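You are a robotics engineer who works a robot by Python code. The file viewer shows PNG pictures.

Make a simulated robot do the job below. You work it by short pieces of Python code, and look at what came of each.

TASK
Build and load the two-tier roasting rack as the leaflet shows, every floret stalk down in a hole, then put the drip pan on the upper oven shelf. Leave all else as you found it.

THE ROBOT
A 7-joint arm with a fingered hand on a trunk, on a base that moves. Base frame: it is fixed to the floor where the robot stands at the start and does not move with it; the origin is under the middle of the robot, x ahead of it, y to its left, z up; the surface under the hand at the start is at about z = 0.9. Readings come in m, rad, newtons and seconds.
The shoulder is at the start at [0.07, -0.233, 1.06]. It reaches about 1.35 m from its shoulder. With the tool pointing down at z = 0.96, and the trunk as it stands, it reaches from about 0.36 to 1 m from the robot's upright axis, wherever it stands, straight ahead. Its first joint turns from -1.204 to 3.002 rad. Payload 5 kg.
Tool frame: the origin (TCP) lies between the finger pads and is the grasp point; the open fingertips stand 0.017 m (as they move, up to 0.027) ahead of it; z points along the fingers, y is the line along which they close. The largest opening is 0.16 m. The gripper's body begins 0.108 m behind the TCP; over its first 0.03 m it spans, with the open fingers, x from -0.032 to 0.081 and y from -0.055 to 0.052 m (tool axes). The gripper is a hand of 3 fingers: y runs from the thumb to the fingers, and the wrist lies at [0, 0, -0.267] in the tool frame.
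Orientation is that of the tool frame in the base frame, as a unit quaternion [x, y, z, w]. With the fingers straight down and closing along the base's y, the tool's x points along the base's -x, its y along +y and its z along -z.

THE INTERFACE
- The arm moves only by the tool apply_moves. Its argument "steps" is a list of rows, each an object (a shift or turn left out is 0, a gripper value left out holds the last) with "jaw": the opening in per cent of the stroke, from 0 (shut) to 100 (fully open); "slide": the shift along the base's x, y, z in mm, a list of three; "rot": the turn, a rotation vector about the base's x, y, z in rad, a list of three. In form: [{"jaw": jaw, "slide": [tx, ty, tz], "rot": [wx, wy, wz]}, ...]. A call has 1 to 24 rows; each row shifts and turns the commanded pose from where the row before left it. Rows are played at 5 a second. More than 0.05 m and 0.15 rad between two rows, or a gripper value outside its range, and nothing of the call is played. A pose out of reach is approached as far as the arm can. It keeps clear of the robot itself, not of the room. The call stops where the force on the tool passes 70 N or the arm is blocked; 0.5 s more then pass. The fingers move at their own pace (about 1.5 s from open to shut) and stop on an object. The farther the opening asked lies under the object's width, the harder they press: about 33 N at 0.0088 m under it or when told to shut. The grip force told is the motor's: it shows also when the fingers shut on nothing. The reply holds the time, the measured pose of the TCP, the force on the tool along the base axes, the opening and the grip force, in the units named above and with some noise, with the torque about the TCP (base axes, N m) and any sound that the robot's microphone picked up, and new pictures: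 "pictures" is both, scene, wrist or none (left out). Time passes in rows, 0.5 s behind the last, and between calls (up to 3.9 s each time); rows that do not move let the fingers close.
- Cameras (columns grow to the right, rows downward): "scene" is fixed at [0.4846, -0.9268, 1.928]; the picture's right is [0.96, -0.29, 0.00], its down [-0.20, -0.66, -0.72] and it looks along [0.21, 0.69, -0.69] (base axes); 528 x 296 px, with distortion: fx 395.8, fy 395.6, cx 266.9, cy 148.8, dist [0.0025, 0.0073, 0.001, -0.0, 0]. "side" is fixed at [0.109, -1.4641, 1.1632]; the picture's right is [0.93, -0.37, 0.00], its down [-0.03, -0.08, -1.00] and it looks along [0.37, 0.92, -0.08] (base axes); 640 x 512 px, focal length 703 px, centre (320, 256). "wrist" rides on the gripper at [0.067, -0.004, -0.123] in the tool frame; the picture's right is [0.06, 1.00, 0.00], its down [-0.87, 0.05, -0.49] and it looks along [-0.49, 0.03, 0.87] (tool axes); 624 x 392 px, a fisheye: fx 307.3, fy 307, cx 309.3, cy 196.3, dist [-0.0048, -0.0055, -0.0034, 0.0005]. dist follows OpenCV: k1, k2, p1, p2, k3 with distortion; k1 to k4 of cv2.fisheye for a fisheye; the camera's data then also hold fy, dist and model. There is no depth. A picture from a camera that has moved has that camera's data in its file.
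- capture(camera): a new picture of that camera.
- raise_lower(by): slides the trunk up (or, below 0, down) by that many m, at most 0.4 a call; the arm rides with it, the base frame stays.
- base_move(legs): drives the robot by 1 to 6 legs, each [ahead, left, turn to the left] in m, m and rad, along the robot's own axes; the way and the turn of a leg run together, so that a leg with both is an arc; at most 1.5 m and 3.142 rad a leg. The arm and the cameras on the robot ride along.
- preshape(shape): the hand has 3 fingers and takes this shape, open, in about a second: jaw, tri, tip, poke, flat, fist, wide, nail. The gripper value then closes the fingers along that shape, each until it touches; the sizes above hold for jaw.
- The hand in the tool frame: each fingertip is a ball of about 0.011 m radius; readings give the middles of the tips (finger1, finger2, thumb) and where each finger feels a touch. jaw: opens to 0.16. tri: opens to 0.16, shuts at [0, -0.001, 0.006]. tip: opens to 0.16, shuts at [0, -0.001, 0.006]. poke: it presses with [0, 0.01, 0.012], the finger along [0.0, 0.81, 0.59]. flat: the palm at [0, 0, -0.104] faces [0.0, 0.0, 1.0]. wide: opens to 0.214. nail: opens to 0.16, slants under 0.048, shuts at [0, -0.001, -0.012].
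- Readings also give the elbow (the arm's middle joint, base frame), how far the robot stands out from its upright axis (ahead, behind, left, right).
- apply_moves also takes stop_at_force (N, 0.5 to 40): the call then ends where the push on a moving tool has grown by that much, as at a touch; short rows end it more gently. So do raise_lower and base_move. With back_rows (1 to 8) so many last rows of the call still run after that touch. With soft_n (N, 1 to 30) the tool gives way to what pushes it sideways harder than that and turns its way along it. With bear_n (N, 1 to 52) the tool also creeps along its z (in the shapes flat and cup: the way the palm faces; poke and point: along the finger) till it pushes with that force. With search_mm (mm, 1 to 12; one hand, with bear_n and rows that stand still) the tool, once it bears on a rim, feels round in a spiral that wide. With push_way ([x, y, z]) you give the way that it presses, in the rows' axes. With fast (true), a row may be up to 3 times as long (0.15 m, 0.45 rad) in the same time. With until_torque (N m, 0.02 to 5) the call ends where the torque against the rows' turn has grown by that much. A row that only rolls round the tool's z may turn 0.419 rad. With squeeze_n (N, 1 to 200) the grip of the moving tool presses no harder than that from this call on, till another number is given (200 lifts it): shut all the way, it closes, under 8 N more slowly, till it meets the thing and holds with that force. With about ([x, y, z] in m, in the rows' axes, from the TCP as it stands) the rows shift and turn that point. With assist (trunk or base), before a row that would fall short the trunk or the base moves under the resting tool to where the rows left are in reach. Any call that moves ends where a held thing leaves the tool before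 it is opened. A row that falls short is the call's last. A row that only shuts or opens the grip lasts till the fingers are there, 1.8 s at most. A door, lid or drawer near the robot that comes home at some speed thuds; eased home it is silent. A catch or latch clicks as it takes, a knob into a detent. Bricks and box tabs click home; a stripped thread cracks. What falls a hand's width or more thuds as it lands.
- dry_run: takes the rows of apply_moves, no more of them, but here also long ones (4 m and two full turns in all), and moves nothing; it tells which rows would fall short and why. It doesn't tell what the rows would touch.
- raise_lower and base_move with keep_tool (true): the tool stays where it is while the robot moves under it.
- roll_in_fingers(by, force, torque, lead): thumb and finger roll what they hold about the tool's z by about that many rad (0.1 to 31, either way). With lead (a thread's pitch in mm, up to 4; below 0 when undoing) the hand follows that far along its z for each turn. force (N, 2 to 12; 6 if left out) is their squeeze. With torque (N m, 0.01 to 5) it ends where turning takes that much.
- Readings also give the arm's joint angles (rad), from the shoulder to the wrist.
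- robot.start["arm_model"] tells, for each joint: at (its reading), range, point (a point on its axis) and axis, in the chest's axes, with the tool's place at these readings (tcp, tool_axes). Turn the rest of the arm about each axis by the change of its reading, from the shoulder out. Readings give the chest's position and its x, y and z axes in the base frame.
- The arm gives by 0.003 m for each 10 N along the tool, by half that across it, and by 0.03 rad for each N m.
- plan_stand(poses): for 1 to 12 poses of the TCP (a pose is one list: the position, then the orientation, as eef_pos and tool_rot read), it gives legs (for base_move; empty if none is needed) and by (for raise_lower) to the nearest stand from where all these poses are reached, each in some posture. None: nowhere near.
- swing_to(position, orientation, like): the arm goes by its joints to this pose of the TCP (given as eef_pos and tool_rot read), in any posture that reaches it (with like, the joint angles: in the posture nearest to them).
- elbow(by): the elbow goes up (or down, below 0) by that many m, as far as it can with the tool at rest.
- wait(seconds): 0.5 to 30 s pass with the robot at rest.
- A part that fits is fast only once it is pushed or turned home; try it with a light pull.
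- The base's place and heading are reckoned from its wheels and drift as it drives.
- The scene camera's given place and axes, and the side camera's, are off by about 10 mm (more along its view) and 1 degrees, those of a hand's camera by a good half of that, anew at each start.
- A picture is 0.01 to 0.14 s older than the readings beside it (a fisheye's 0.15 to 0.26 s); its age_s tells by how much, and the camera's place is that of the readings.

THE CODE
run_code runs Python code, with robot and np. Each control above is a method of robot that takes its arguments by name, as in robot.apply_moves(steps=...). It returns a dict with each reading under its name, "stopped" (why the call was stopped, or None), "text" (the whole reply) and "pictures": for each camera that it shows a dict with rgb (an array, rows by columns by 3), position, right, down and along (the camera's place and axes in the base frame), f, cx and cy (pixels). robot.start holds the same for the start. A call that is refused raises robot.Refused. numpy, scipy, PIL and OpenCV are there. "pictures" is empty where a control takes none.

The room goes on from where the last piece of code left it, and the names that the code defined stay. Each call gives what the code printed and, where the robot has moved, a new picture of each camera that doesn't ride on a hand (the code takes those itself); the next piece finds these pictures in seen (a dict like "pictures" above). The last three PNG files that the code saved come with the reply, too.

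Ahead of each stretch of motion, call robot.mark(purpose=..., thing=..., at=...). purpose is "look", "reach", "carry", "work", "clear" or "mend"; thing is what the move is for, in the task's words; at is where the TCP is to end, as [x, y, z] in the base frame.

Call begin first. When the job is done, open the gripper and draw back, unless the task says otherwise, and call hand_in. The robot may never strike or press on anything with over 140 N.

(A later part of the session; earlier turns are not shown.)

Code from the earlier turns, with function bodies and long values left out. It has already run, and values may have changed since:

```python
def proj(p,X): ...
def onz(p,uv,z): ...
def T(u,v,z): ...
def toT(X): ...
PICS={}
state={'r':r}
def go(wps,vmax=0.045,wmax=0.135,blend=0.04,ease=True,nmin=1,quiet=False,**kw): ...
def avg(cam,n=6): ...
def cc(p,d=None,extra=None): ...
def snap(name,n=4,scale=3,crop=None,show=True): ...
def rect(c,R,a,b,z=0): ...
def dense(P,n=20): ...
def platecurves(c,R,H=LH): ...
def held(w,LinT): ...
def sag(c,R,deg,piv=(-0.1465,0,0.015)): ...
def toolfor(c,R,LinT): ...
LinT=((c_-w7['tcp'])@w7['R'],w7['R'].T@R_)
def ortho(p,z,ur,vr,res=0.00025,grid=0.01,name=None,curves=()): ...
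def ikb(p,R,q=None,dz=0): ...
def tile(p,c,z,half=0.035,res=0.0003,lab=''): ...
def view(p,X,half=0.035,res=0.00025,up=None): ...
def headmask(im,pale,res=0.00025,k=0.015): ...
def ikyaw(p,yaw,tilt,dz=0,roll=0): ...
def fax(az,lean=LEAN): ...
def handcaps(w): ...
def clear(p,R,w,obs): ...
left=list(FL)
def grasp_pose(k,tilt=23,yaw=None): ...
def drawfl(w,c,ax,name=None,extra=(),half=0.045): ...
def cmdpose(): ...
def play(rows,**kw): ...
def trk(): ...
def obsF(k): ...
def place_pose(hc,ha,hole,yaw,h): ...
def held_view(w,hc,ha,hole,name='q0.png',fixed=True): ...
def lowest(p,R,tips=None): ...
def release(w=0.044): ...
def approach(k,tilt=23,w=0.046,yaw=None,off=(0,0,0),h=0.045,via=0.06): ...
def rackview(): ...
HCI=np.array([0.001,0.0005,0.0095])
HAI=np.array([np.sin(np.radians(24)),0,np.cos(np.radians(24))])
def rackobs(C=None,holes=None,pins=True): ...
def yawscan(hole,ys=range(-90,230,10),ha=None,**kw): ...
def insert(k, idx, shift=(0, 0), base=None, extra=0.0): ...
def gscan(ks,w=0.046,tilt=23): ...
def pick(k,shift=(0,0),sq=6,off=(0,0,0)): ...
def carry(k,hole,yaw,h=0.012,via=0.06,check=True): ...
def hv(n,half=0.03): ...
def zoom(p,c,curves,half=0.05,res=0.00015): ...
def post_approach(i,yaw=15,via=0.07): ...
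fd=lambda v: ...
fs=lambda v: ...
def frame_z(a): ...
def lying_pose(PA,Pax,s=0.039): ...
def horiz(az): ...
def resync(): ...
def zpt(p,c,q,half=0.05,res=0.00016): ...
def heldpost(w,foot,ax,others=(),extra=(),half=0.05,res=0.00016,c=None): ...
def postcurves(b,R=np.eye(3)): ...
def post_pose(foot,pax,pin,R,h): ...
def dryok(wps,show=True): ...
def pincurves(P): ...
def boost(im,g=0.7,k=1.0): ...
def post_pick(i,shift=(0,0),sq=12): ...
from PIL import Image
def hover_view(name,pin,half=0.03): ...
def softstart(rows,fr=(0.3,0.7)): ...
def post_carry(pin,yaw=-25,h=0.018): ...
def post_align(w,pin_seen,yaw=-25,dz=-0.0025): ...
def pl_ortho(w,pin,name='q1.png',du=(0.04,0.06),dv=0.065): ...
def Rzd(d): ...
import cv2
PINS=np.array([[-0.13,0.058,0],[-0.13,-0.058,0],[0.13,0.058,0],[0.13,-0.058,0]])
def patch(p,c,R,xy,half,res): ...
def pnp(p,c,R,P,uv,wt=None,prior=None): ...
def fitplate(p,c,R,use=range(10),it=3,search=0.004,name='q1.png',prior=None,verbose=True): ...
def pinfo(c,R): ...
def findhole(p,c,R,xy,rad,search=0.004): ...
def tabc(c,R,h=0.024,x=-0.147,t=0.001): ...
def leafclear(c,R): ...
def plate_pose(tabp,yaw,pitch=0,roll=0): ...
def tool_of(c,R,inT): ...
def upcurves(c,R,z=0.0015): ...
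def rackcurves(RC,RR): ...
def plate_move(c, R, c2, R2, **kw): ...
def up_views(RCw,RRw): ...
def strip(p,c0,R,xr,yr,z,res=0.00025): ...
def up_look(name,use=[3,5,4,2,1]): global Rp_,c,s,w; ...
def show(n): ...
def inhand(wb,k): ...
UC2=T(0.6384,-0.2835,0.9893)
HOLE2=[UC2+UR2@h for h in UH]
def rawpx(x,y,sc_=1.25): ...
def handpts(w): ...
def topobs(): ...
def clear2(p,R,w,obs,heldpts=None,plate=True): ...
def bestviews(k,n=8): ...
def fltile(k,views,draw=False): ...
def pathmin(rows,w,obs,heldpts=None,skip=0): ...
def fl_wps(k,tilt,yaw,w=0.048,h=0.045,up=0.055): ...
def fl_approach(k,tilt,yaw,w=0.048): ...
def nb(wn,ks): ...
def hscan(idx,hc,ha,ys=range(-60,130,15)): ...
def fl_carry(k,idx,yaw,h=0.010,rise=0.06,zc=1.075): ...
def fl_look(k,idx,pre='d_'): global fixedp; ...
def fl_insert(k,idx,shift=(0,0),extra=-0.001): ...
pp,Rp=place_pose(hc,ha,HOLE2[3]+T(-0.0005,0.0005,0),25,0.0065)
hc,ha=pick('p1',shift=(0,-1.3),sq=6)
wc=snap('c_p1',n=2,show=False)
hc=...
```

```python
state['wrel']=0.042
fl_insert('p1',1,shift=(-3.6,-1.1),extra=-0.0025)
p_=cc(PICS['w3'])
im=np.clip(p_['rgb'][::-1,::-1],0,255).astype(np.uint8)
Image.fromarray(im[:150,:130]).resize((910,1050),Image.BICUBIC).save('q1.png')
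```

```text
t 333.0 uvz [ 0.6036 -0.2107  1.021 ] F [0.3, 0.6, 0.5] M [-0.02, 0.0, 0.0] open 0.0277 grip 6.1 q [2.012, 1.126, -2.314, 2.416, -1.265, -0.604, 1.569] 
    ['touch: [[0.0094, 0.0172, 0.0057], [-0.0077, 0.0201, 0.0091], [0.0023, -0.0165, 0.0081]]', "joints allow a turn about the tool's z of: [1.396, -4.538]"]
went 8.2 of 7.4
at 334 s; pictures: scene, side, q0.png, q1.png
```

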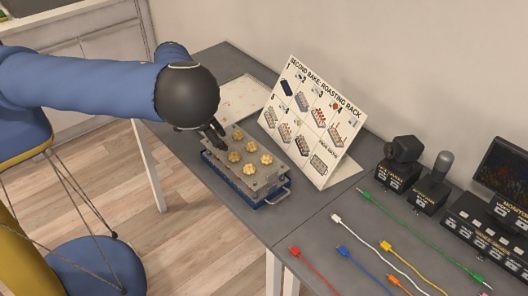

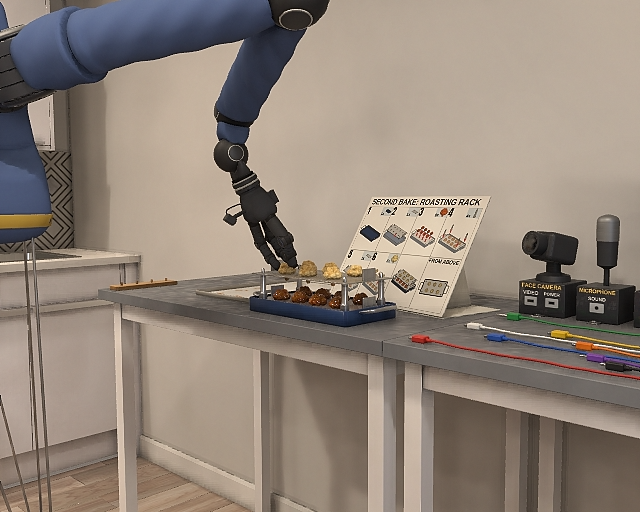

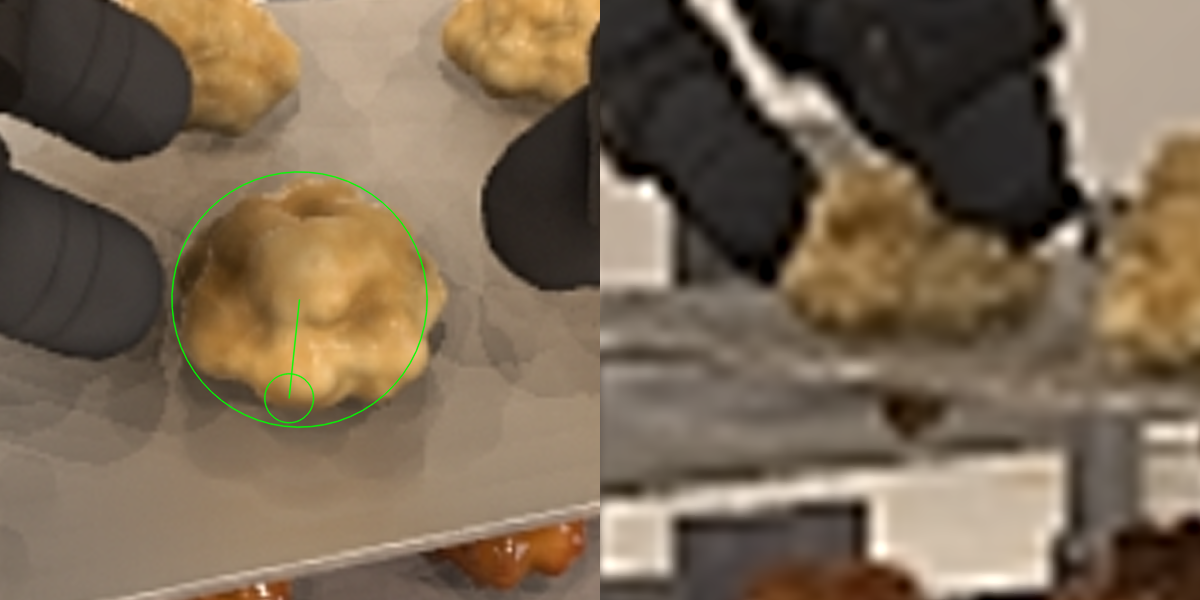

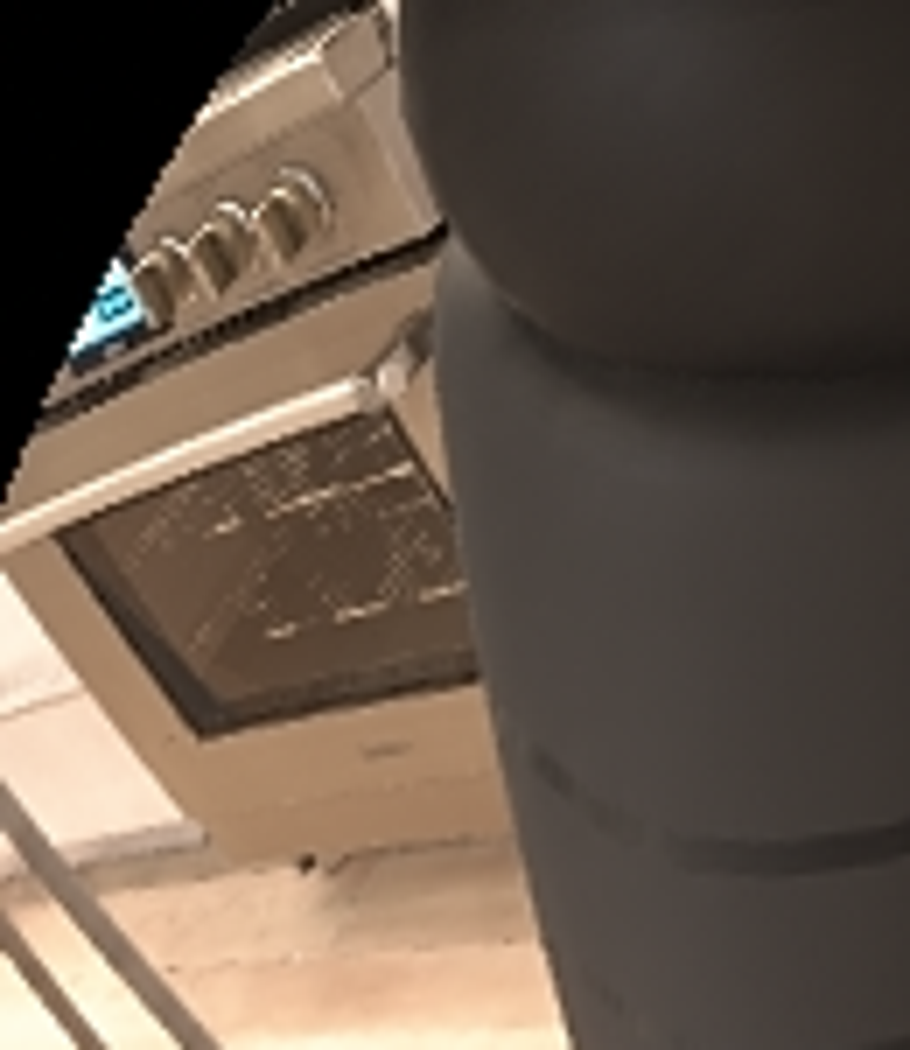

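```python
p_=cc(PICS['w3'])
def r3(x,y): return np.array([623-((x+0.5)/7-0.5),391-((y+0.5)/7-0.5)])
for nm,q,z in [('foot',(307,863),0),('frontBL',(215,850),0.03),('frontB2',(500,835),0.03),('cab',(0,880),0.0),('topR',(340,100),0.88),('topedge',(200,122),0.92),('barR',(370,395),0.7),('barL',(0,540),0.7)]:
    print(nm,toT(onz(p_,r3(*q),z)))
O=T(-0.6,1.3,0.5)
out=[]
for name,p_ in PICS.items():
    if p_['rgb'].shape[1]!=624: continue
    for O in (T(-0.6,1.3,0.5),T(-0.3,1.3,0.2),T(0.2,1.3,0.3)):
        uv=np.asarray(proj(p_,O[None]))[0]
        if 10<uv[0]<614 and 5<uv[1]<387 and np.hypot(uv[0]-312,uv[1]-196)<335: out.append((name,np.round(toT(O),1).tolist(),uv.round().tolist()))
print(out)
print(state['r']['text'])
```

```text
foot [[-1.7317  1.4213  0.    ]]
frontBL [[-1.9394  1.4388  0.03  ]]
frontB2 [[-1.2975  1.3918  0.03  ]]
cab [[-2.7298  1.5002  0.    ]]
topR [[-0.7672  1.272   0.88  ]]
topedge [[-0.9255  1.2711  0.92  ]]
barR [[-0.7334  1.15    0.7   ]]
barL [[-1.3581  1.1685  0.7   ]]
[('w2', [-0.3, 1.3, 0.2], [590.0, 16.0]), ('w2', [0.2, 1.3, 0.3], [569.0, 104.0]), ('w3', [-0.6, 1.3, 0.5], [523.0, 330.0]), ('w3', [-0.3, 1.3, 0.2], [456.0, 293.0]), ('w3', [0.2, 1.3, 0.3], [366.0, 312.0]), ('w4', [-0.3, 1.3, 0.2], [530.0, 354.0]), ('w4', [0.2, 1.3, 0.3], [431.0, 355.0]), ('w5', [-0.3, 1.3, 0.2], [530.0, 353.0]), ('w5', [0.2, 1.3, 0.3], [430.0, 356.0]), ('w6', [-0.3, 1.3, 0.2], [530.0, 345.0]), ('w6', [0.2, 1.3, 0.3], [433.0, 346.0]), ('w11', [0.2, 1.3, 0.3], [585.0, 44.0]), ('a_o1', [-0.3, 1.3, 0.2], [604.0, 87.0]), ('a_o1', [0.2, 1.3, 0.3], [604.0, 180.0]), ('b_o1', [-0.3, 1.3, 0.2], [612.0, 89.0]), ('b_o1', [0.2, 1.3, 0.3], [612.0, 184.0]), ('c_o1', [-0.3, 1.3, 0.2], [612.0, 89.0]), ('c_o1', [0.2, 1.3, 0.3], [612.0, 185.0]), ('d_o1', [-0.3, 1.3, 0.2], [597.0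, 174.0]), ('d_o1', [0.2, 1.3, 0.3], [534.0, 214.0]), ('e_o1', [-0.3, 1.3, 0.2], [598.0, 175.0]), ('e_o1', [0.2, 1.3, 0.3], [535.0, 216.0]), ('f_o1', [-0.3, 1.3, 0.2], [598.0, 175.0]), ('f_o1', [0.2, 1.3, 0.3], [535.0, 216.0]), ('a_o4', [0.2, 1.3, 0.3], [590.0, 58.0]), ('b_o4', [0.2, 1.3, 0.3], [597.0, 57.0]), ('d_o4', [0.2, 1.3, 0.3], [603.0, 168.0]), ('f_o4', [0.2, 1.3, 0.3], [604.0, 170.0]), ('d_o7', [-0.6, 1.3, 0.5], [442.0, 303.0]), ('d_o7', [-0.3, 1.3, 0.2], [401.0, 260.0]), ('d_o7', [0.2, 1.3, 0.3], [331.0, 267.0]), ('f_o7', [-0.6, 1.3, 0.5], [442.0, 306.0]), ('f_o7', [-0.3, 1.3, 0.2], [401.0, 262.0]), ('f_o7', [0.2, 1.3, 0.3], [330.0, 269.0]), ('a_o2', [-0.3, 1.3, 0.2], [74.0, 379.0]), ('a_o2', [0.2, 1.3, 0.3], [27.0, 300.0]), ('b_o2', [-0.3, 1.3, 0.2], [69.0, 384.0]), ('b_o2', [0.2, 1.3, 0.3], [20.0, 303.0]), ('d_o2', [-0.6, 1.3, 0.5], [299.0, 312.0]), ('d_o2', [-0.3, 1.3, 0.2], [262.0, 262.0]), ('d_o2', [0.2, 1.3, 0.3], [190.0, 256.0]), ('f_o2', [-0.6, 1.3, 0.5], [299.0, 314.0]), ('f_o2', [-0.3, 1.3, 0.2], [262.0, 264.0]), ('f_o2', [0.2, 1.3, 0.3], [190.0, 258.0]), ('a_o5', [-0.3, 1.3, 0.2], [589.0, 307.0]), ('a_o5', [0.2, 1.3, 0.3], [533.0, 374.0]), ('b_o5', [-0.3, 1.3, 0.2], [594.0, 310.0]), ('b_o5', [0.2, 1.3, 0.3], [538.0, 378.0]), ('d_o5', [-0.6, 1.3, 0.5], [611.0, 226.0]), ('d_o5', [-0.3, 1.3, 0.2], [559.0, 198.0]), ('d_o5', [0.2, 1.3, 0.3], [496.0, 233.0]), ('f_o5', [-0.6, 1.3, 0.5], [612.0, 229.0]), ('f_o5', [-0.3, 1.3, 0.2], [560.0, 201.0]), ('f_o5', [0.2, 1.3, 0.3], [497.0, 236.0]), ('a_o3', [-0.3, 1.3, 0.2], [586.0, 315.0]), ('a_o3', [0.2, 1.3, 0.3], [529.0, 384.0]), ('b_o3', [-0.3, 1.3, 0.2], [590.0, 319.0]), ('d_o3', [-0.6, 1.3, 0.5], [439.0, 288.0]), ('d_o3', [-0.3, 1.3, 0.2], [392.0, 250.0]), ('d_o3', [0.2, 1.3, 0.3], [323.0, 265.0]), ('f_o3', [-0.6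, 1.3, 0.5], [440.0, 290.0]), ('f_o3', [-0.3, 1.3, 0.2], [393.0, 252.0]), ('f_o3', [0.2, 1.3, 0.3], [323.0, 268.0]), ('a_o8', [0.2, 1.3, 0.3], [595.0, 152.0]), ('b_o8', [0.2, 1.3, 0.3], [599.0, 159.0]), ('d_o8', [-0.3, 1.3, 0.2], [566.0, 382.0]), ('f_o8', [-0.3, 1.3, 0.2], [566.0, 386.0]), ('a_P0', [0.2, 1.3, 0.3], [574.0, 79.0]), ('b_P0', [0.2, 1.3, 0.3], [581.0, 82.0]), ('c_P0', [0.2, 1.3, 0.3], [581.0, 82.0]), ('b2_P0', [0.2, 1.3, 0.3], [581.0, 82.0]), ('b3_P0', [0.2, 1.3, 0.3], [581.0, 82.0]), ('u0', [-0.3, 1.3, 0.2], [589.0, 355.0]), ('u0', [0.2, 1.3, 0.3], [511.0, 359.0]), ('u1', [-0.3, 1.3, 0.2], [585.0, 356.0]), ('u1', [0.2, 1.3, 0.3], [506.0, 363.0]), ('u1b', [-0.3, 1.3, 0.2], [585.0, 356.0]), ('u1b', [0.2, 1.3, 0.3], [506.0, 363.0]), ('u2', [-0.3, 1.3, 0.2], [586.0, 361.0]), ('u2', [0.2, 1.3, 0.3], [506.0, 369.0]), ('u3', [-0.3, 1.3, 0.2], [586.0, 360.0]), ('u3', [0.2, 1.3, 0.3], [506.0, 368.0]), ('u4', [-0.3, 1.3, 0.2], [586.0, 361.0]), ('u4', [0.2, 1.3, 0.3], [506.0, 368.0]), ('u5', [-0.3, 1.3, 0.2], [586.0, 362.0]), ('u5', [0.2, 1.3, 0.3], [506.0, 369.0]), ('u6', [-0.3, 1.3, 0.2], [584.0, 359.0]), ('u6', [0.2, 1.3, 0.3], [505.0, 368.0]), ('u7', [-0.3, 1.3, 0.2], [587.0, 359.0]), ('u7', [0.2, 1.3, 0.3], [508.0, 364.0]), ('a_p2', [0.2, 1.3, 0.3], [587.0, 23.0]), ('b_p2', [0.2, 1.3, 0.3], [593.0, 21.0]), ('c_p2', [0.2, 1.3, 0.3], [593.0, 20.0]), ('d_p4', [0.2, 1.3, 0.3], [612.0, 296.0]), ('f_p4', [0.2, 1.3, 0.3], [614.0, 297.0]), ('e_p6', [-0.3, 1.3, 0.2], [582.0, 155.0]), ('e_p6', [0.2, 1.3, 0.3], [574.0, 237.0]), ('f_p6', [-0.3, 1.3, 0.2], [584.0, 157.0]), ('f_p6', [0.2, 1.3, 0.3], [576.0, 238.0])]
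time_s: 334.3
eef_pos: [0.6371, 0.0497, 1.0214]
tool_rot: [-0.029, 0.971, -0.022, 0.236]
wrist_force: [0.7, 0.1, 0.4]
moment: [-0.01, -0.05, 0.01]
opening: 0.0424
grip_force: 0.0
shape: jaw
fingertips: [[0.0157, 0.0321, 0.0062], [-0.0149, 0.0313, 0.0059], [0.0008, -0.0327, 0.0043]]
joint angles: [2.014, 1.127, -2.314, 2.416, -1.265, -0.604, 1.569]
elbow: [0.5162, -0.3288, 1.5098]
joints allow a turn about the tool's z of: [1.396, -4.538]
trunk travel left (down, up): [-0.806, 0.134]
robot x, y, heading: [-0.0705, 0.2111, 0.408]
stands out: [0.629, 0.28, 0.28, 0.828]
chest position: [-0.0652, 0.2066, 1.4177]
chest axes: [[0.9169, 0.3991, -0.0031], [-0.3991, 0.9169, 0.0052], [0.0049, -0.0036, 1.0]]
at 334 s; pictures: none, as the robot has not moved
```

```python
def rgb8(p,rot=True):
    im=np.clip(p['rgb'],0,255).astype(np.uint8)
    return np.ascontiguousarray(im[::-1,::-1] if rot else im)
ks=['d_o7','d_o2','d_o3','d_o5','w3','a_o5']
ims=[cv2.resize(rgb8(PICS[k]),None,fx=1.3,fy=1.3) for k in ks]
Image.fromarray(np.vstack([np.hstack(ims[i:i+2]) for i in (0,2,4)])).save('q0.png')
for k in ks: print(k,toT(PICS[k]['position']))
AM=robot.start['arm_model']; print(AM)
```

```text
d_o7 [ 0.7014 -0.3638  1.058 ]
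d_o2 [ 0.6802 -0.3326  1.0553]
d_o3 [ 0.6306 -0.4223  1.0564]
d_o5 [ 0.6273 -0.4154  1.0563]
w3 [0.525  0.2365 1.1637]
a_o5 [0.7628 0.0587 1.1151]
{'at': [2.30279, 0.24539, -1.99805, 1.45124, -1.46084, 0.72065, 1.09013], 'range': [[-1.15192, 2.96706], [-0.40143, 2.56563], [-2.56563, 2.56563], [0.03491, 2.51327], [-1.46608, 1.46608], [-2.00713, 2.00713], [-3.00197, 3.00197]], 'point': [[0.065, -0.1429, 0.0012], [0.065, -0.2308, 0.0014], [0.1861, -0.2715, 0.1113], [0.4852, -0.3331, 0.3617], [0.7326, 0.0133, 0.3522], [0.7883, -0.0157, 0.282], [0.7888, -0.0159, 0.227]], 'axis': [[0.0, -1.0, 0.0023], [0.6719, -0.0017, -0.7407], [0.7185, -0.2414, 0.6523], [-0.5369, 0.4037, 0.7408], [0.6606, -0.3449, 0.6668], [0.4626, 0.8866, 0.0002], [0.0083, -0.0041, -1.0]], 'slides': [False, False, False, False, False, False, False], 'tcp': [0.7906, -0.0168, 0.0153], 'tool_axes': [[-1.0, 0.0002, -0.0083], [0.0002, 1.0, -0.0041], [0.0083, -0.0041, -1.0]]}
at 334 s; pictures: q0.png
```

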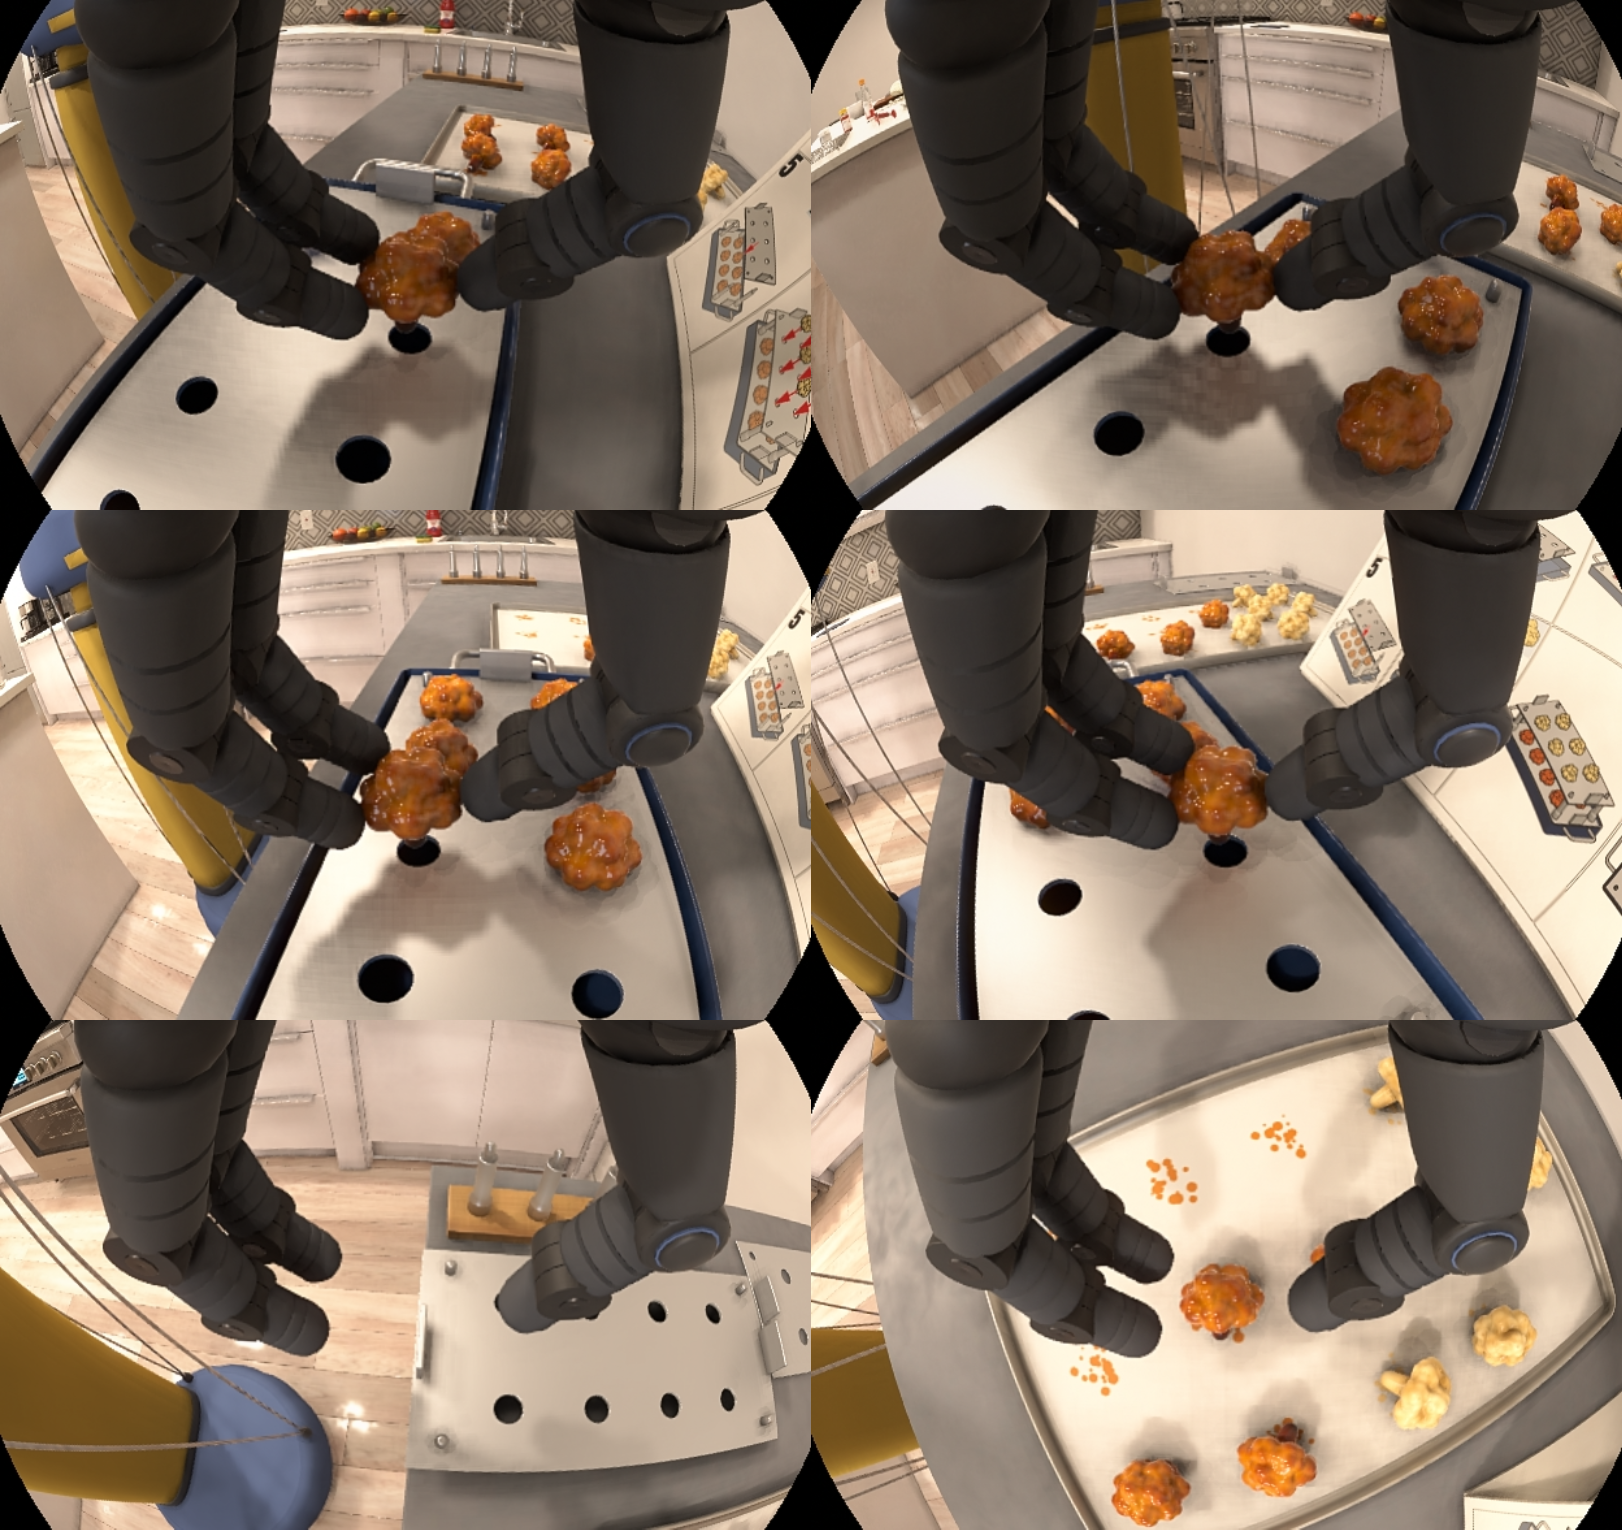

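```python
def fp(k,x,y,z=0.0,sc_=1.3): return np.round(toT(onz(cc(PICS[k]),rawpx(x,y,sc_),z))[0],3)
print('island corner far',fp('d_o3',137,373),fp('d_o7',112,352))
print('island floor edge',fp('d_o3',75,460),fp('d_o2',104,400),fp('d_o2',230,335))
print('island top',fp('d_o3',35,160,0.9),fp('d_o7',20,122,0.9),fp('d_o2',0,185,0.9),fp('d_o2',100,125,0.9))
print('cab floor',fp('w3',340,148),fp('w3',250,135),fp('w3',480,145))
print('oven R bottom',fp('d_o2',408,170,0.04),fp('d_o2',440,178,0.0))
ims=[]
for k,O in [('d_o2',T(-0.9,1.3,0.55)),('f_o2',T(-0.9,1.3,0.55)),('w3',T(-1.1,1.3,0.55))]:
    p_=cc(PICS[k]); im,to3,to2=view(p_,O,0.7,0.0025,up=np.array([0,0,1.0])); ims.append(im)
Image.fromarray(np.hstack(ims)).save('q0.png')
ims=[]
for k in ['d_o2','d_o3','w3']:
    im=ortho(cc(PICS[k]),0.0,(-2.5,1.2),(-1.0,1.8),res=0.006,grid=0.5); ims.append(np.array(im))
Image.fromarray(np.hstack(ims)).save('q1.png')
```

```text
island corner far [-0.655  0.122  0.   ] [-0.552  0.093  0.   ]
island floor edge [-0.7   -0.343  0.   ] [-0.629 -0.666  0.   ] [-0.508 -0.074  0.   ]
island top [-0.709  0.207  0.9  ] [-0.706  0.182  0.9  ] [-0.479 -0.546  0.9  ] [-0.548 -0.21   0.9  ]
cab floor [0.147 1.379 0.   ] [-0.295  1.468  0.   ] [0.722 1.43  0.   ]
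oven R bottom [-0.807  1.368  0.04 ] [-0.627  1.452  0.   ]
at 334 s; pictures: q0.png, q1.png
```

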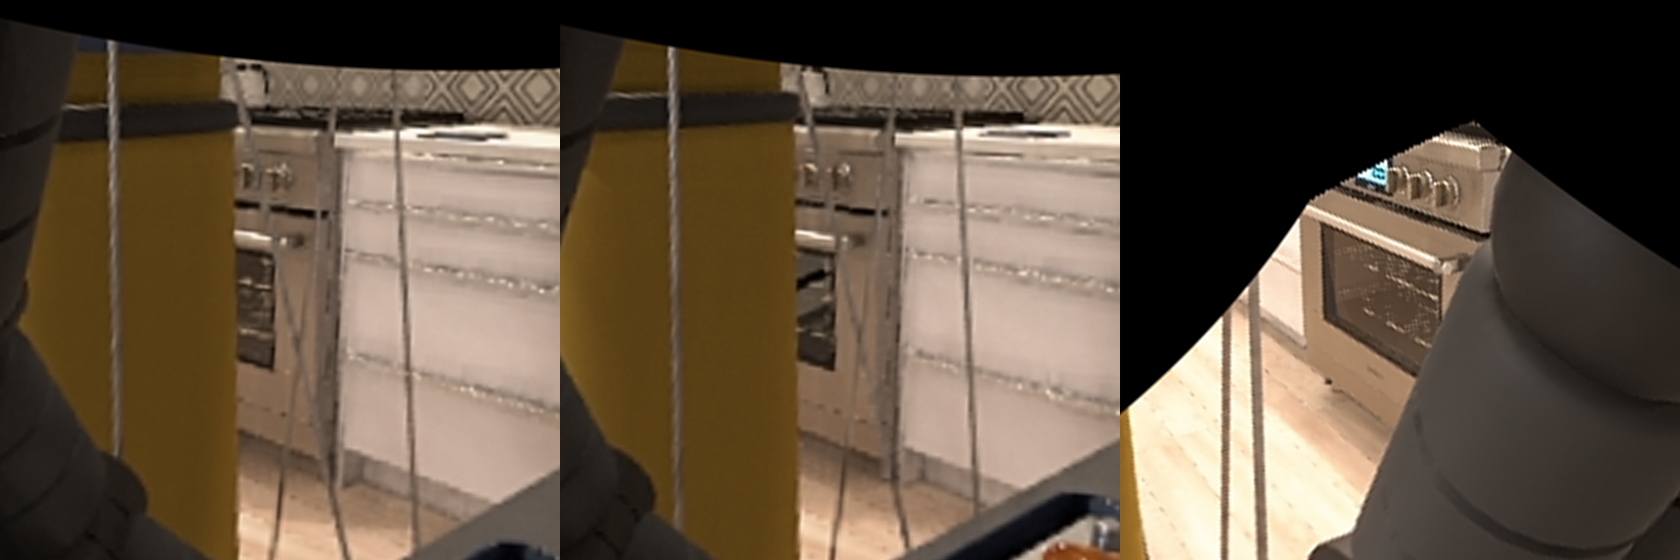

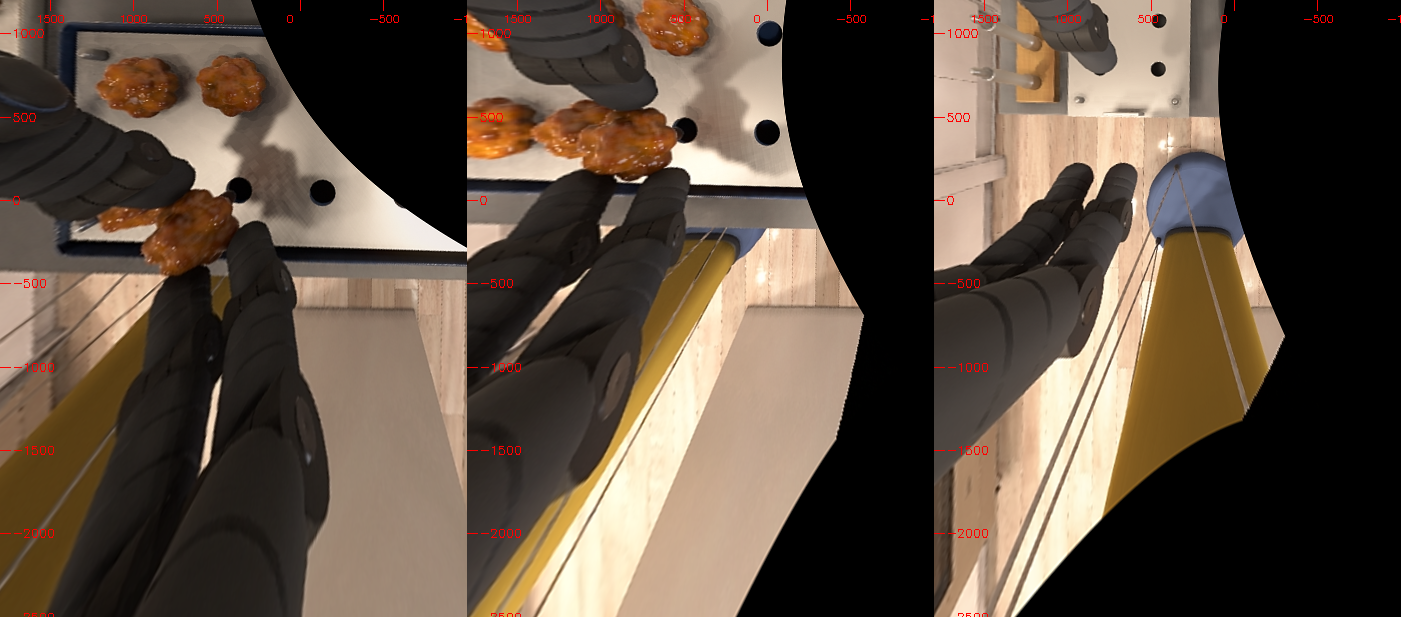

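```python
for k in ['s1','s8','s2','d1','d8']:
    p_=PICS[k]; print(k,p_['rgb'].shape)
ims=[]
p_=cc(PICS['s8']); ims.append(zoom(p_,T(0.64,-0.28,0.96),[],0.2,0.0003)[400:950])
p_=cc(PICS['s1']); ims.append(zoom(p_,T(0.67,0.32,0.92),[],0.2,0.0003)[500:850])
s=cc(avg('side',8)); ims.append(zoom(s,T(0.64,-0.28,0.93),[],0.2,0.0003)[350:1000])
Image.fromarray(np.vstack(ims)).save('q0.png')
ims=[]
for k in ['d_p5','d_p6','u9','hov1']:
    ims.append(np.array(ortho(cc(PICS[k]),0.901,(0.47,0.60),(-0.50,-0.05),res=0.0004,grid=0.02)))
Image.fromarray(np.vstack(ims)).save('q1.png')
```

```text
s1 (296, 528, 3)
s8 (296, 528, 3)
s2 (296, 528, 3)
d1 (512, 640, 3)
d8 (512, 640, 3)
at 334 s; pictures: q0.png, q1.png
```

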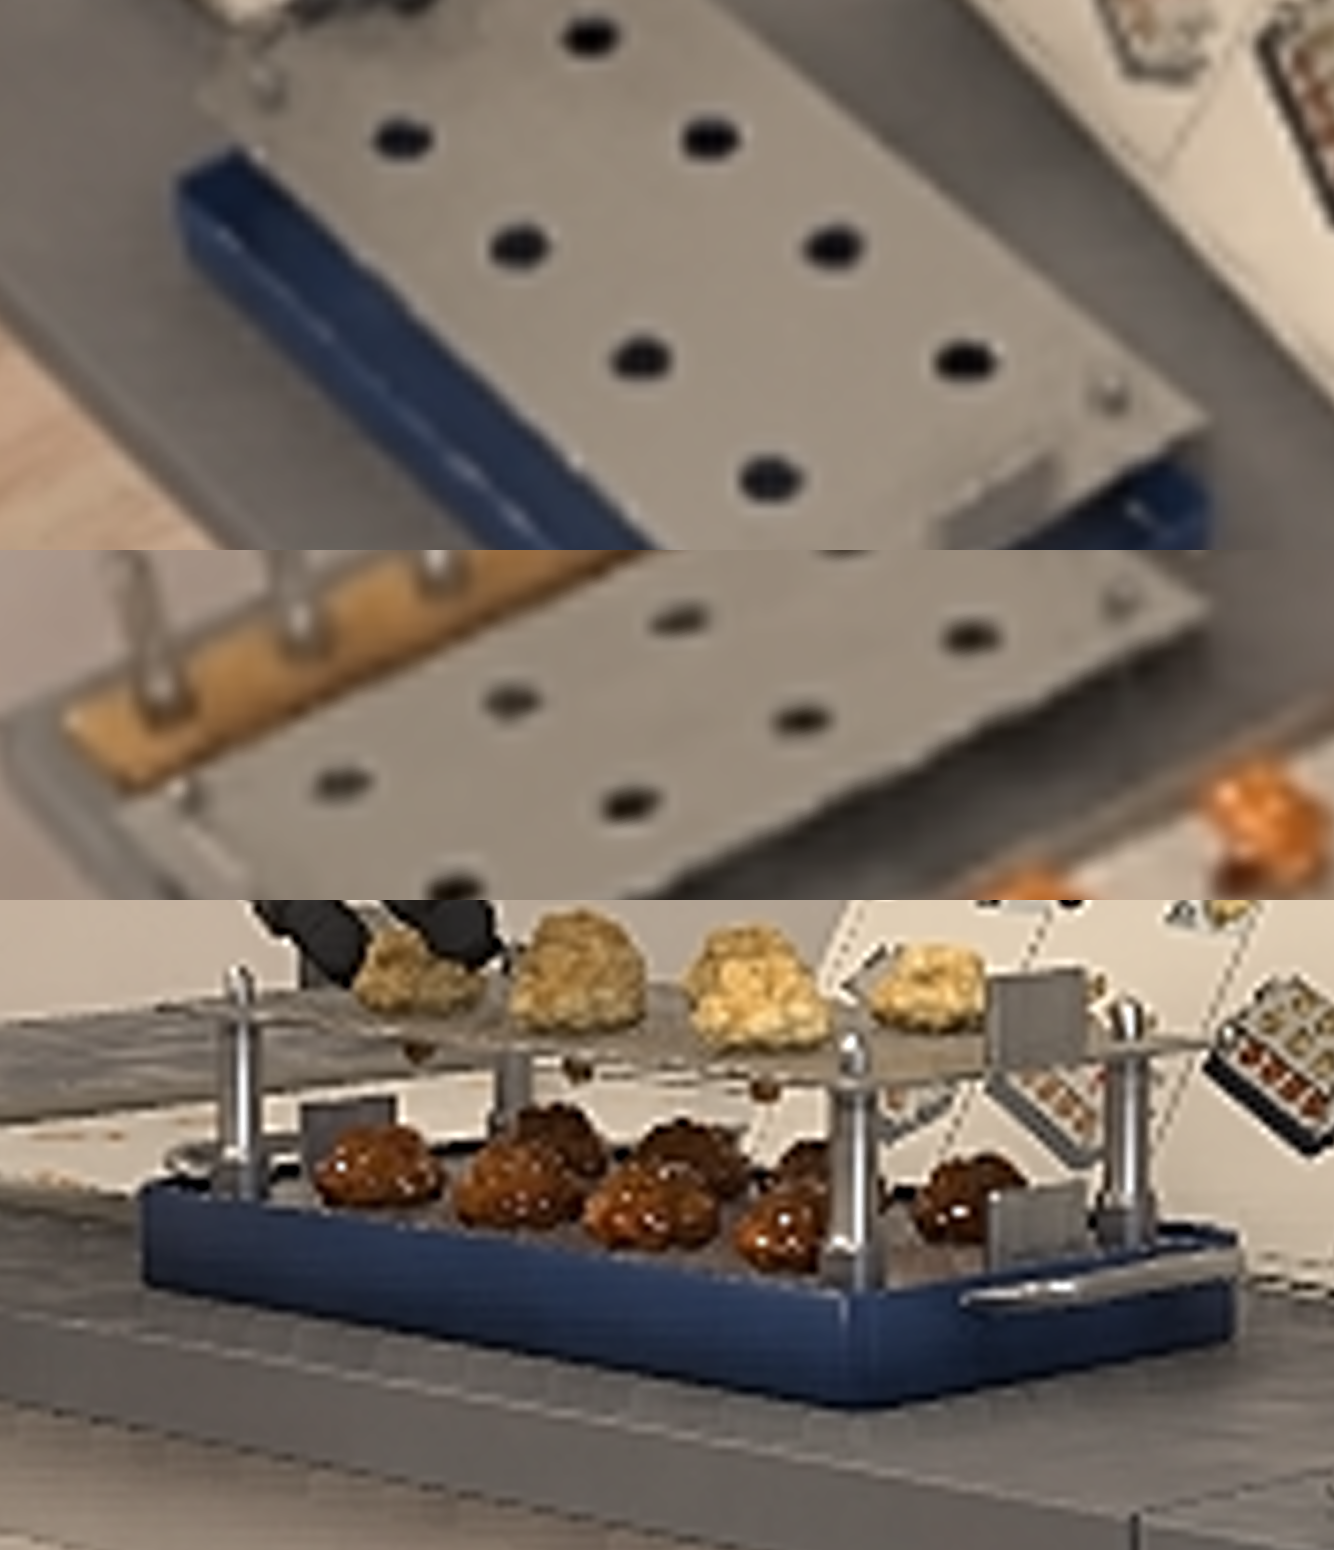

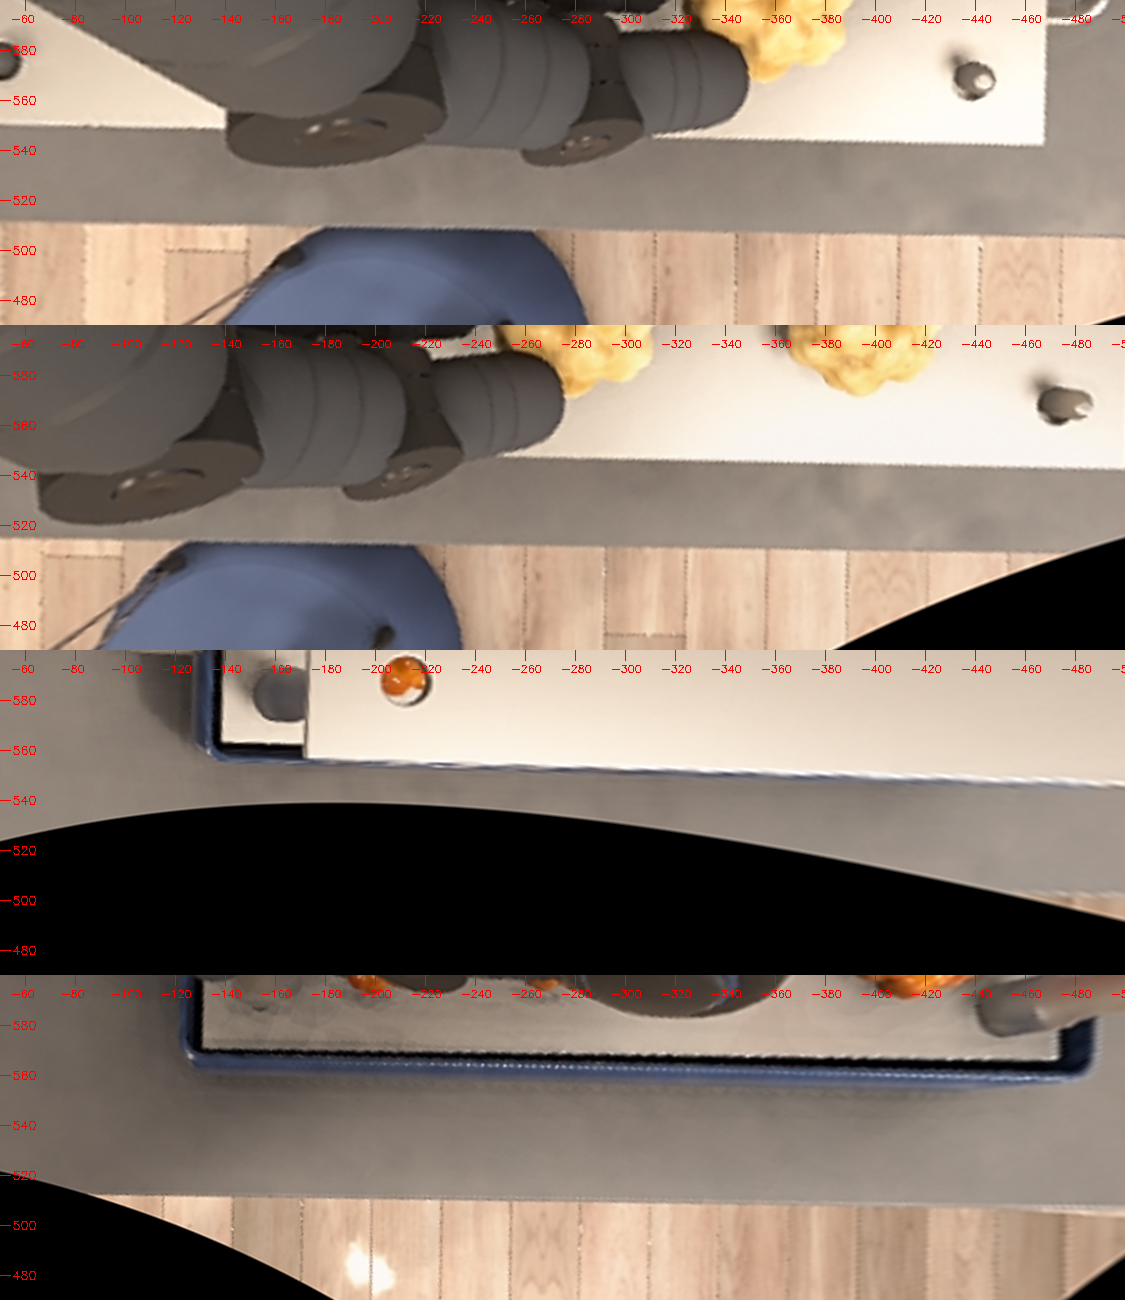

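```python
ims=[]
p_=cc(PICS['d8']); c8,R8_=held(cc(PICS['w8']),LinT)
feet=[np.array([c8+R8_@h,c8+R8_@(h+[0,0,-0.025])]) for h in PINS]
ims.append(zoom(p_,c8,[],0.2,0.0003)[500:850]); ims.append(zoom(p_,c8,feet+[dense(rect(c8,R8_,0.15,0.075))],0.2,0.0003)[500:850])
p_=cc(PICS['d1']); ims.append(zoom(p_,T(0.67,0.32,0.92),[],0.2,0.0003)[550:850])
Image.fromarray(np.vstack(ims)).save('q0.png')
show('ikb'); show('ik'); show('fk'); show('horiz'); show('Y'); show('plan'); show('play'); show('resync'); show('cc')
```

```text
== ikb (p, R, q=None, dz=0)
    state 'r' [] ->r np array|self r 'chest position' [] call1 0 0 dz l3 + ->c np array|self r 'chest axes' [] call1 ->A ik A, p c - @ A, R @ q pop_jump_:to L1 r 'joint angles' [] 40 ('n',) call4 return_va q 40 ('n',) call4 return_va
== ik (p, R, qi=None, n=60)
    qi pop_jump_:to L1 q0 copy|self call0 jump_forw:to L2 np array|self qi float call2 copy|self call0 ->q
    rng_ mean|self 1 call1 ->mid rng_ None None s2 1 t2 [] rng_ None None s2 0 t2 [] - 2 / ->hw
    range n call1 get_iter for_iter:to L4 ->it
    fk q True call2 unpack_se ->pp, RR ->ps, ax
    np r_ p, pp - 0.3 Rot from_matrix|self R, RR T @ call1 as_rotvec|self call0 * t2 [] ->e
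    np vstack|self np cross|self ax, pp ps - call2 T 0.3 ax T * l2 call1 ->J
    J T np linalg inv|self J, J T @ 0.0001 np eye|self 6 call1 * + call1 @ ->Ji
    q, mid - hw / 7 ** unary_neg hw / 0.3 * it, n 10 - compare_o:< * ->g
    Ji, e @ np eye|self 7 call1 Ji, J @ - g @ + ->dq
    dq min 1 0.3 np abs|self dq call1 max|self call0 / call2 *= ->dq np clip|self q dq + rng_ None None s2 0 t2 [] rng_ None None s2 1 t2 [] call3 ->q jump_back:to L3
    end_for pop_top
    q np linalg norm|self e call1 np min|self np minimum|self q rng_ None None s2 0 t2 [] - rng_ None None s2 1 t2 [] q - call2 call1 t3 return_va
== fk (q, pts=False)
    np eye|self 3 call1 ->R np zeros|self 3 call1 ->t l0 ->ps l0 ->ax
    range 7 call1 get_iter for_iter:to L2 ->i
    ps append|self R Pj i [] @ t + call1 pop_top ax append|self R Aj i [] @ call1 pop_top
    Rot from_rotvec|self Aj i [] q, i [] q0 i [] - * call1 as_matrix|self call0 ->Ri
    t, R Pj i [] Ri Pj i [] @ - @ + ->t, R Ri @ ->R jump_back:to L1
    end_for pop_top
    pts to_bool pop_jump_:to L3 R T0 @ t + R R0 @ np array|self ps call1 np array|self ax call1 t4 return_va
    R T0 @ t + R R0 @ t2 return_va
== horiz (az)
    T np cos|self np radians|self az call1 call1 np sin|self np radians|self az call1 call1 0 call3 ->z np array|self l0 (0, 0, 1.0) list_exte call1 ->x np c_ x np cross|self z, x call2 z t3 [] return_va
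== Y (deg)
    down TH np radians|self deg call1 + call1 return_va
== plan (wps, start=None, vmax=0.045, wmax=0.135, blend=0.04, ease=True, nmin=1)
    start pop_jump_:to L1 start jump_forw:to L2 cmdpose call0 unpack_se ->p, R
    state get|self 'jaw' 0.16 call2 ->j
    np array|self p call1 l1 ->P R l1 ->Rs j l1 ->J
    wps get_iter for_iter:to L10 ->w
    P append|self np array|self w 0 [] float call2 call1 pop_top Rs append|self len w call1 2 compare_o:bool(<) pop_jump_:to L4 w 1 [] pop_jump_:to L5 Rs -1 [] jump_forw:to L6 w 1 [] call1 pop_top J append|self len w call1 3 compare_o:bool(<) pop_jump_:to L7 w 2 [] pop_jump_:to L8 J -1 [] jump_forw:to L9 w 2 [] call1 pop_top jump_back:to L3
    end_for pop_top
    range len wps call1 call1 get_iter i swap l0 swap get_iter for_iter:to L12 ->i max np linalg norm|self P i 1 + [] P i [] - call1 vmax / np linalg norm|self Rot from_matrix|self Rs i 1 + [] Rs i [] T @ call1 as_rotvec|self call0 call1 wmax / 0.001 call3 list_appe jump_back:to L11 end_for pop_top swap ->i ->L
    np r_ 0 np cumsum|self L call1 t2 [] ->S
    J L P Rs S t5 <code object at at 0x56479f6110a0, file "code8", line 27> make_func set_funct:closure ->at
    L P Rs S at blend vmax t7 <code object sm at 0x56479f604290, file "code8", line 30> make_func set_funct:closure ->sm
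    S -1 [] ->tot
    ease to_bool pop_jump_:to L16 tot 1.5 compare_o:bool(>) pop_jump_:to L16
    max int np ceil|self tot 1.3 + call1 call1 nmin call2 ->n np ones|self n call1 ->w 0.55 w 0 -> 0.35 w -1 ->
    n 3 compare_o:bool(>) pop_jump_:to L13 0.8 w -2 ->
    tot, w sum|self call0 / 1 compare_o:bool(>) pop_jump_:to L15 np r_ w None 1 binary_sl 1 w 1 None binary_sl t3 [] ->w, tot w sum|self call0 / 1 compare_o:bool(>) pop_jump_:to L15 jump_back:to L14
    jump_forw:to L17
    np ones|self max int np ceil|self tot call1 call1 nmin call2 call1 ->w
    np cumsum|self w call1 w sum|self call0 / tot * ->ss
    l0 ->rows P 0 [] Rs 0 [] ->RR ->pp any <code object <genexpr> at 0x7f2c2683aaf0, file "code8", line 46> make_func wps get_iter call0 call1 ->setj
    ss get_iter for_iter:to L24 ->s
    sm s call1 unpack_se ->a ->b ->c a pp - 1000 * get_iter x swap l0 swap get_iter for_iter:to L20 ->x float x call1 list_appe jump_back:to L19 end_for pop_top swap ->x Rot from_matrix|self b RR T @ call1 as_rotvec|self call0 get_iter x swap l0 swap get_iter for_iter:to L22 ->x float x call1 list_appe jump_back:to L21 end_for pop_top swap ->x ('slide', 'rot') c2 ->row
    setj to_bool pop_jump_:to L23 float np clip|self c state get|self 'stroke' 0.16 call2 / 100 * 0 100 call3 call1 row 'jaw' ->
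    rows append|self row call1 pop_top a b ->RR ->pp jump_back:to L18
    end_for pop_top
    rows P -1 [] Rs -1 [] J -1 [] t3 t2 return_va
    swap pop_top
    swap ->i reraise
    swap pop_top
    swap ->x reraise
    swap pop_top
    swap ->x reraise
== play (rows, **kw)
    len rows call1 ->n int np ceil|self n 24 / call1 call1 ->k 0 ->i
    range k call1 get_iter for_iter:to L7 ->c
    int np ceil|self n, i - k, c - / call1 call1 ->m, rows i, i m + binary_sl ->part robot apply_moves () 'steps' part m1 kw dict_merg call1 ->r, i m += ->i, r state 'r' -> LOG append|self r call1 pop_top
    state 'cmd' [] unpack_se ->p, R
    part get_iter for_iter:to L3 ->row
    p np array|self row get|self 'slide' l0 (0, 0, 0) list_exte call2 call1 1000 / + ->p Rot from_rotvec|self row get|self 'rot' l0 (0, 0, 0) list_exte call2 call1 as_matrix|self call0 R @ ->R jump_back:to L2
    end_for pop_top
    r 'stopped' [] to_bool pop_jump_:to L4 kw get|self 'bear_n' call1 to_bool pop_jump_:to L4 kw get|self 'soft_n' call1 to_bool pop_jump_:to L6
    pose call0 unpack_se ->p1, R1 campose call0 unpack_se ->p2, R2 p1, p2 + 2 / Rot from_matrix|self R1, R2 l2 call1 mean|self call0 as_matrix|self call0 t2 state 'cmd' ->
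    r 'stopped' [] to_bool pop_jump_:to L5 pop_top
    r return_va
    jump_back:to L1
    p, R t2 state 'cmd' -> jump_back:to L1
    end_for pop_top
    r return_va
== resync ()
    pose call0 unpack_se ->p1, R1 campose call0 unpack_se ->p2, R2 p1, p2 + 2 / Rot from_matrix|self R1, R2 l2 call1 mean|self call0 as_matrix|self call0 t2 state 'cmd' -> return_co:None
== cc (p, d=None, extra=None)
    p get|self 'cal' call1 to_bool pop_jump_:to L1 p return_va
    d pop_jump_:to L2 CAL kind p call1 [] jump_forw:to L3 d ->d
    extra pop_jump_:to L4 d, extra + ->d
    camR p call1 ->R np linalg svd|self R call1 unpack_se ->u_, s_ ->vt, u_ vt @ ->R
    dict p call1 ->q, p 'position' [] d None 3 binary_sl R @ + q 'position' -> Rot from_rotvec|self d 3 None binary_sl call1 as_matrix|self call0 R @ ->R2
    R2 unpack_se q 'right' -> q 'down' -> q 'along' -> True q 'cal' ->
    kind p call1 'wrist' compare_o:bool(==) pop_jump_:to L5
    R T MR @ ->Rt, Rt q 'R' -> p 'position' [] Rt MP @ - q 'tcp' ->
    q return_va
at 334 s; pictures: q0.png
```

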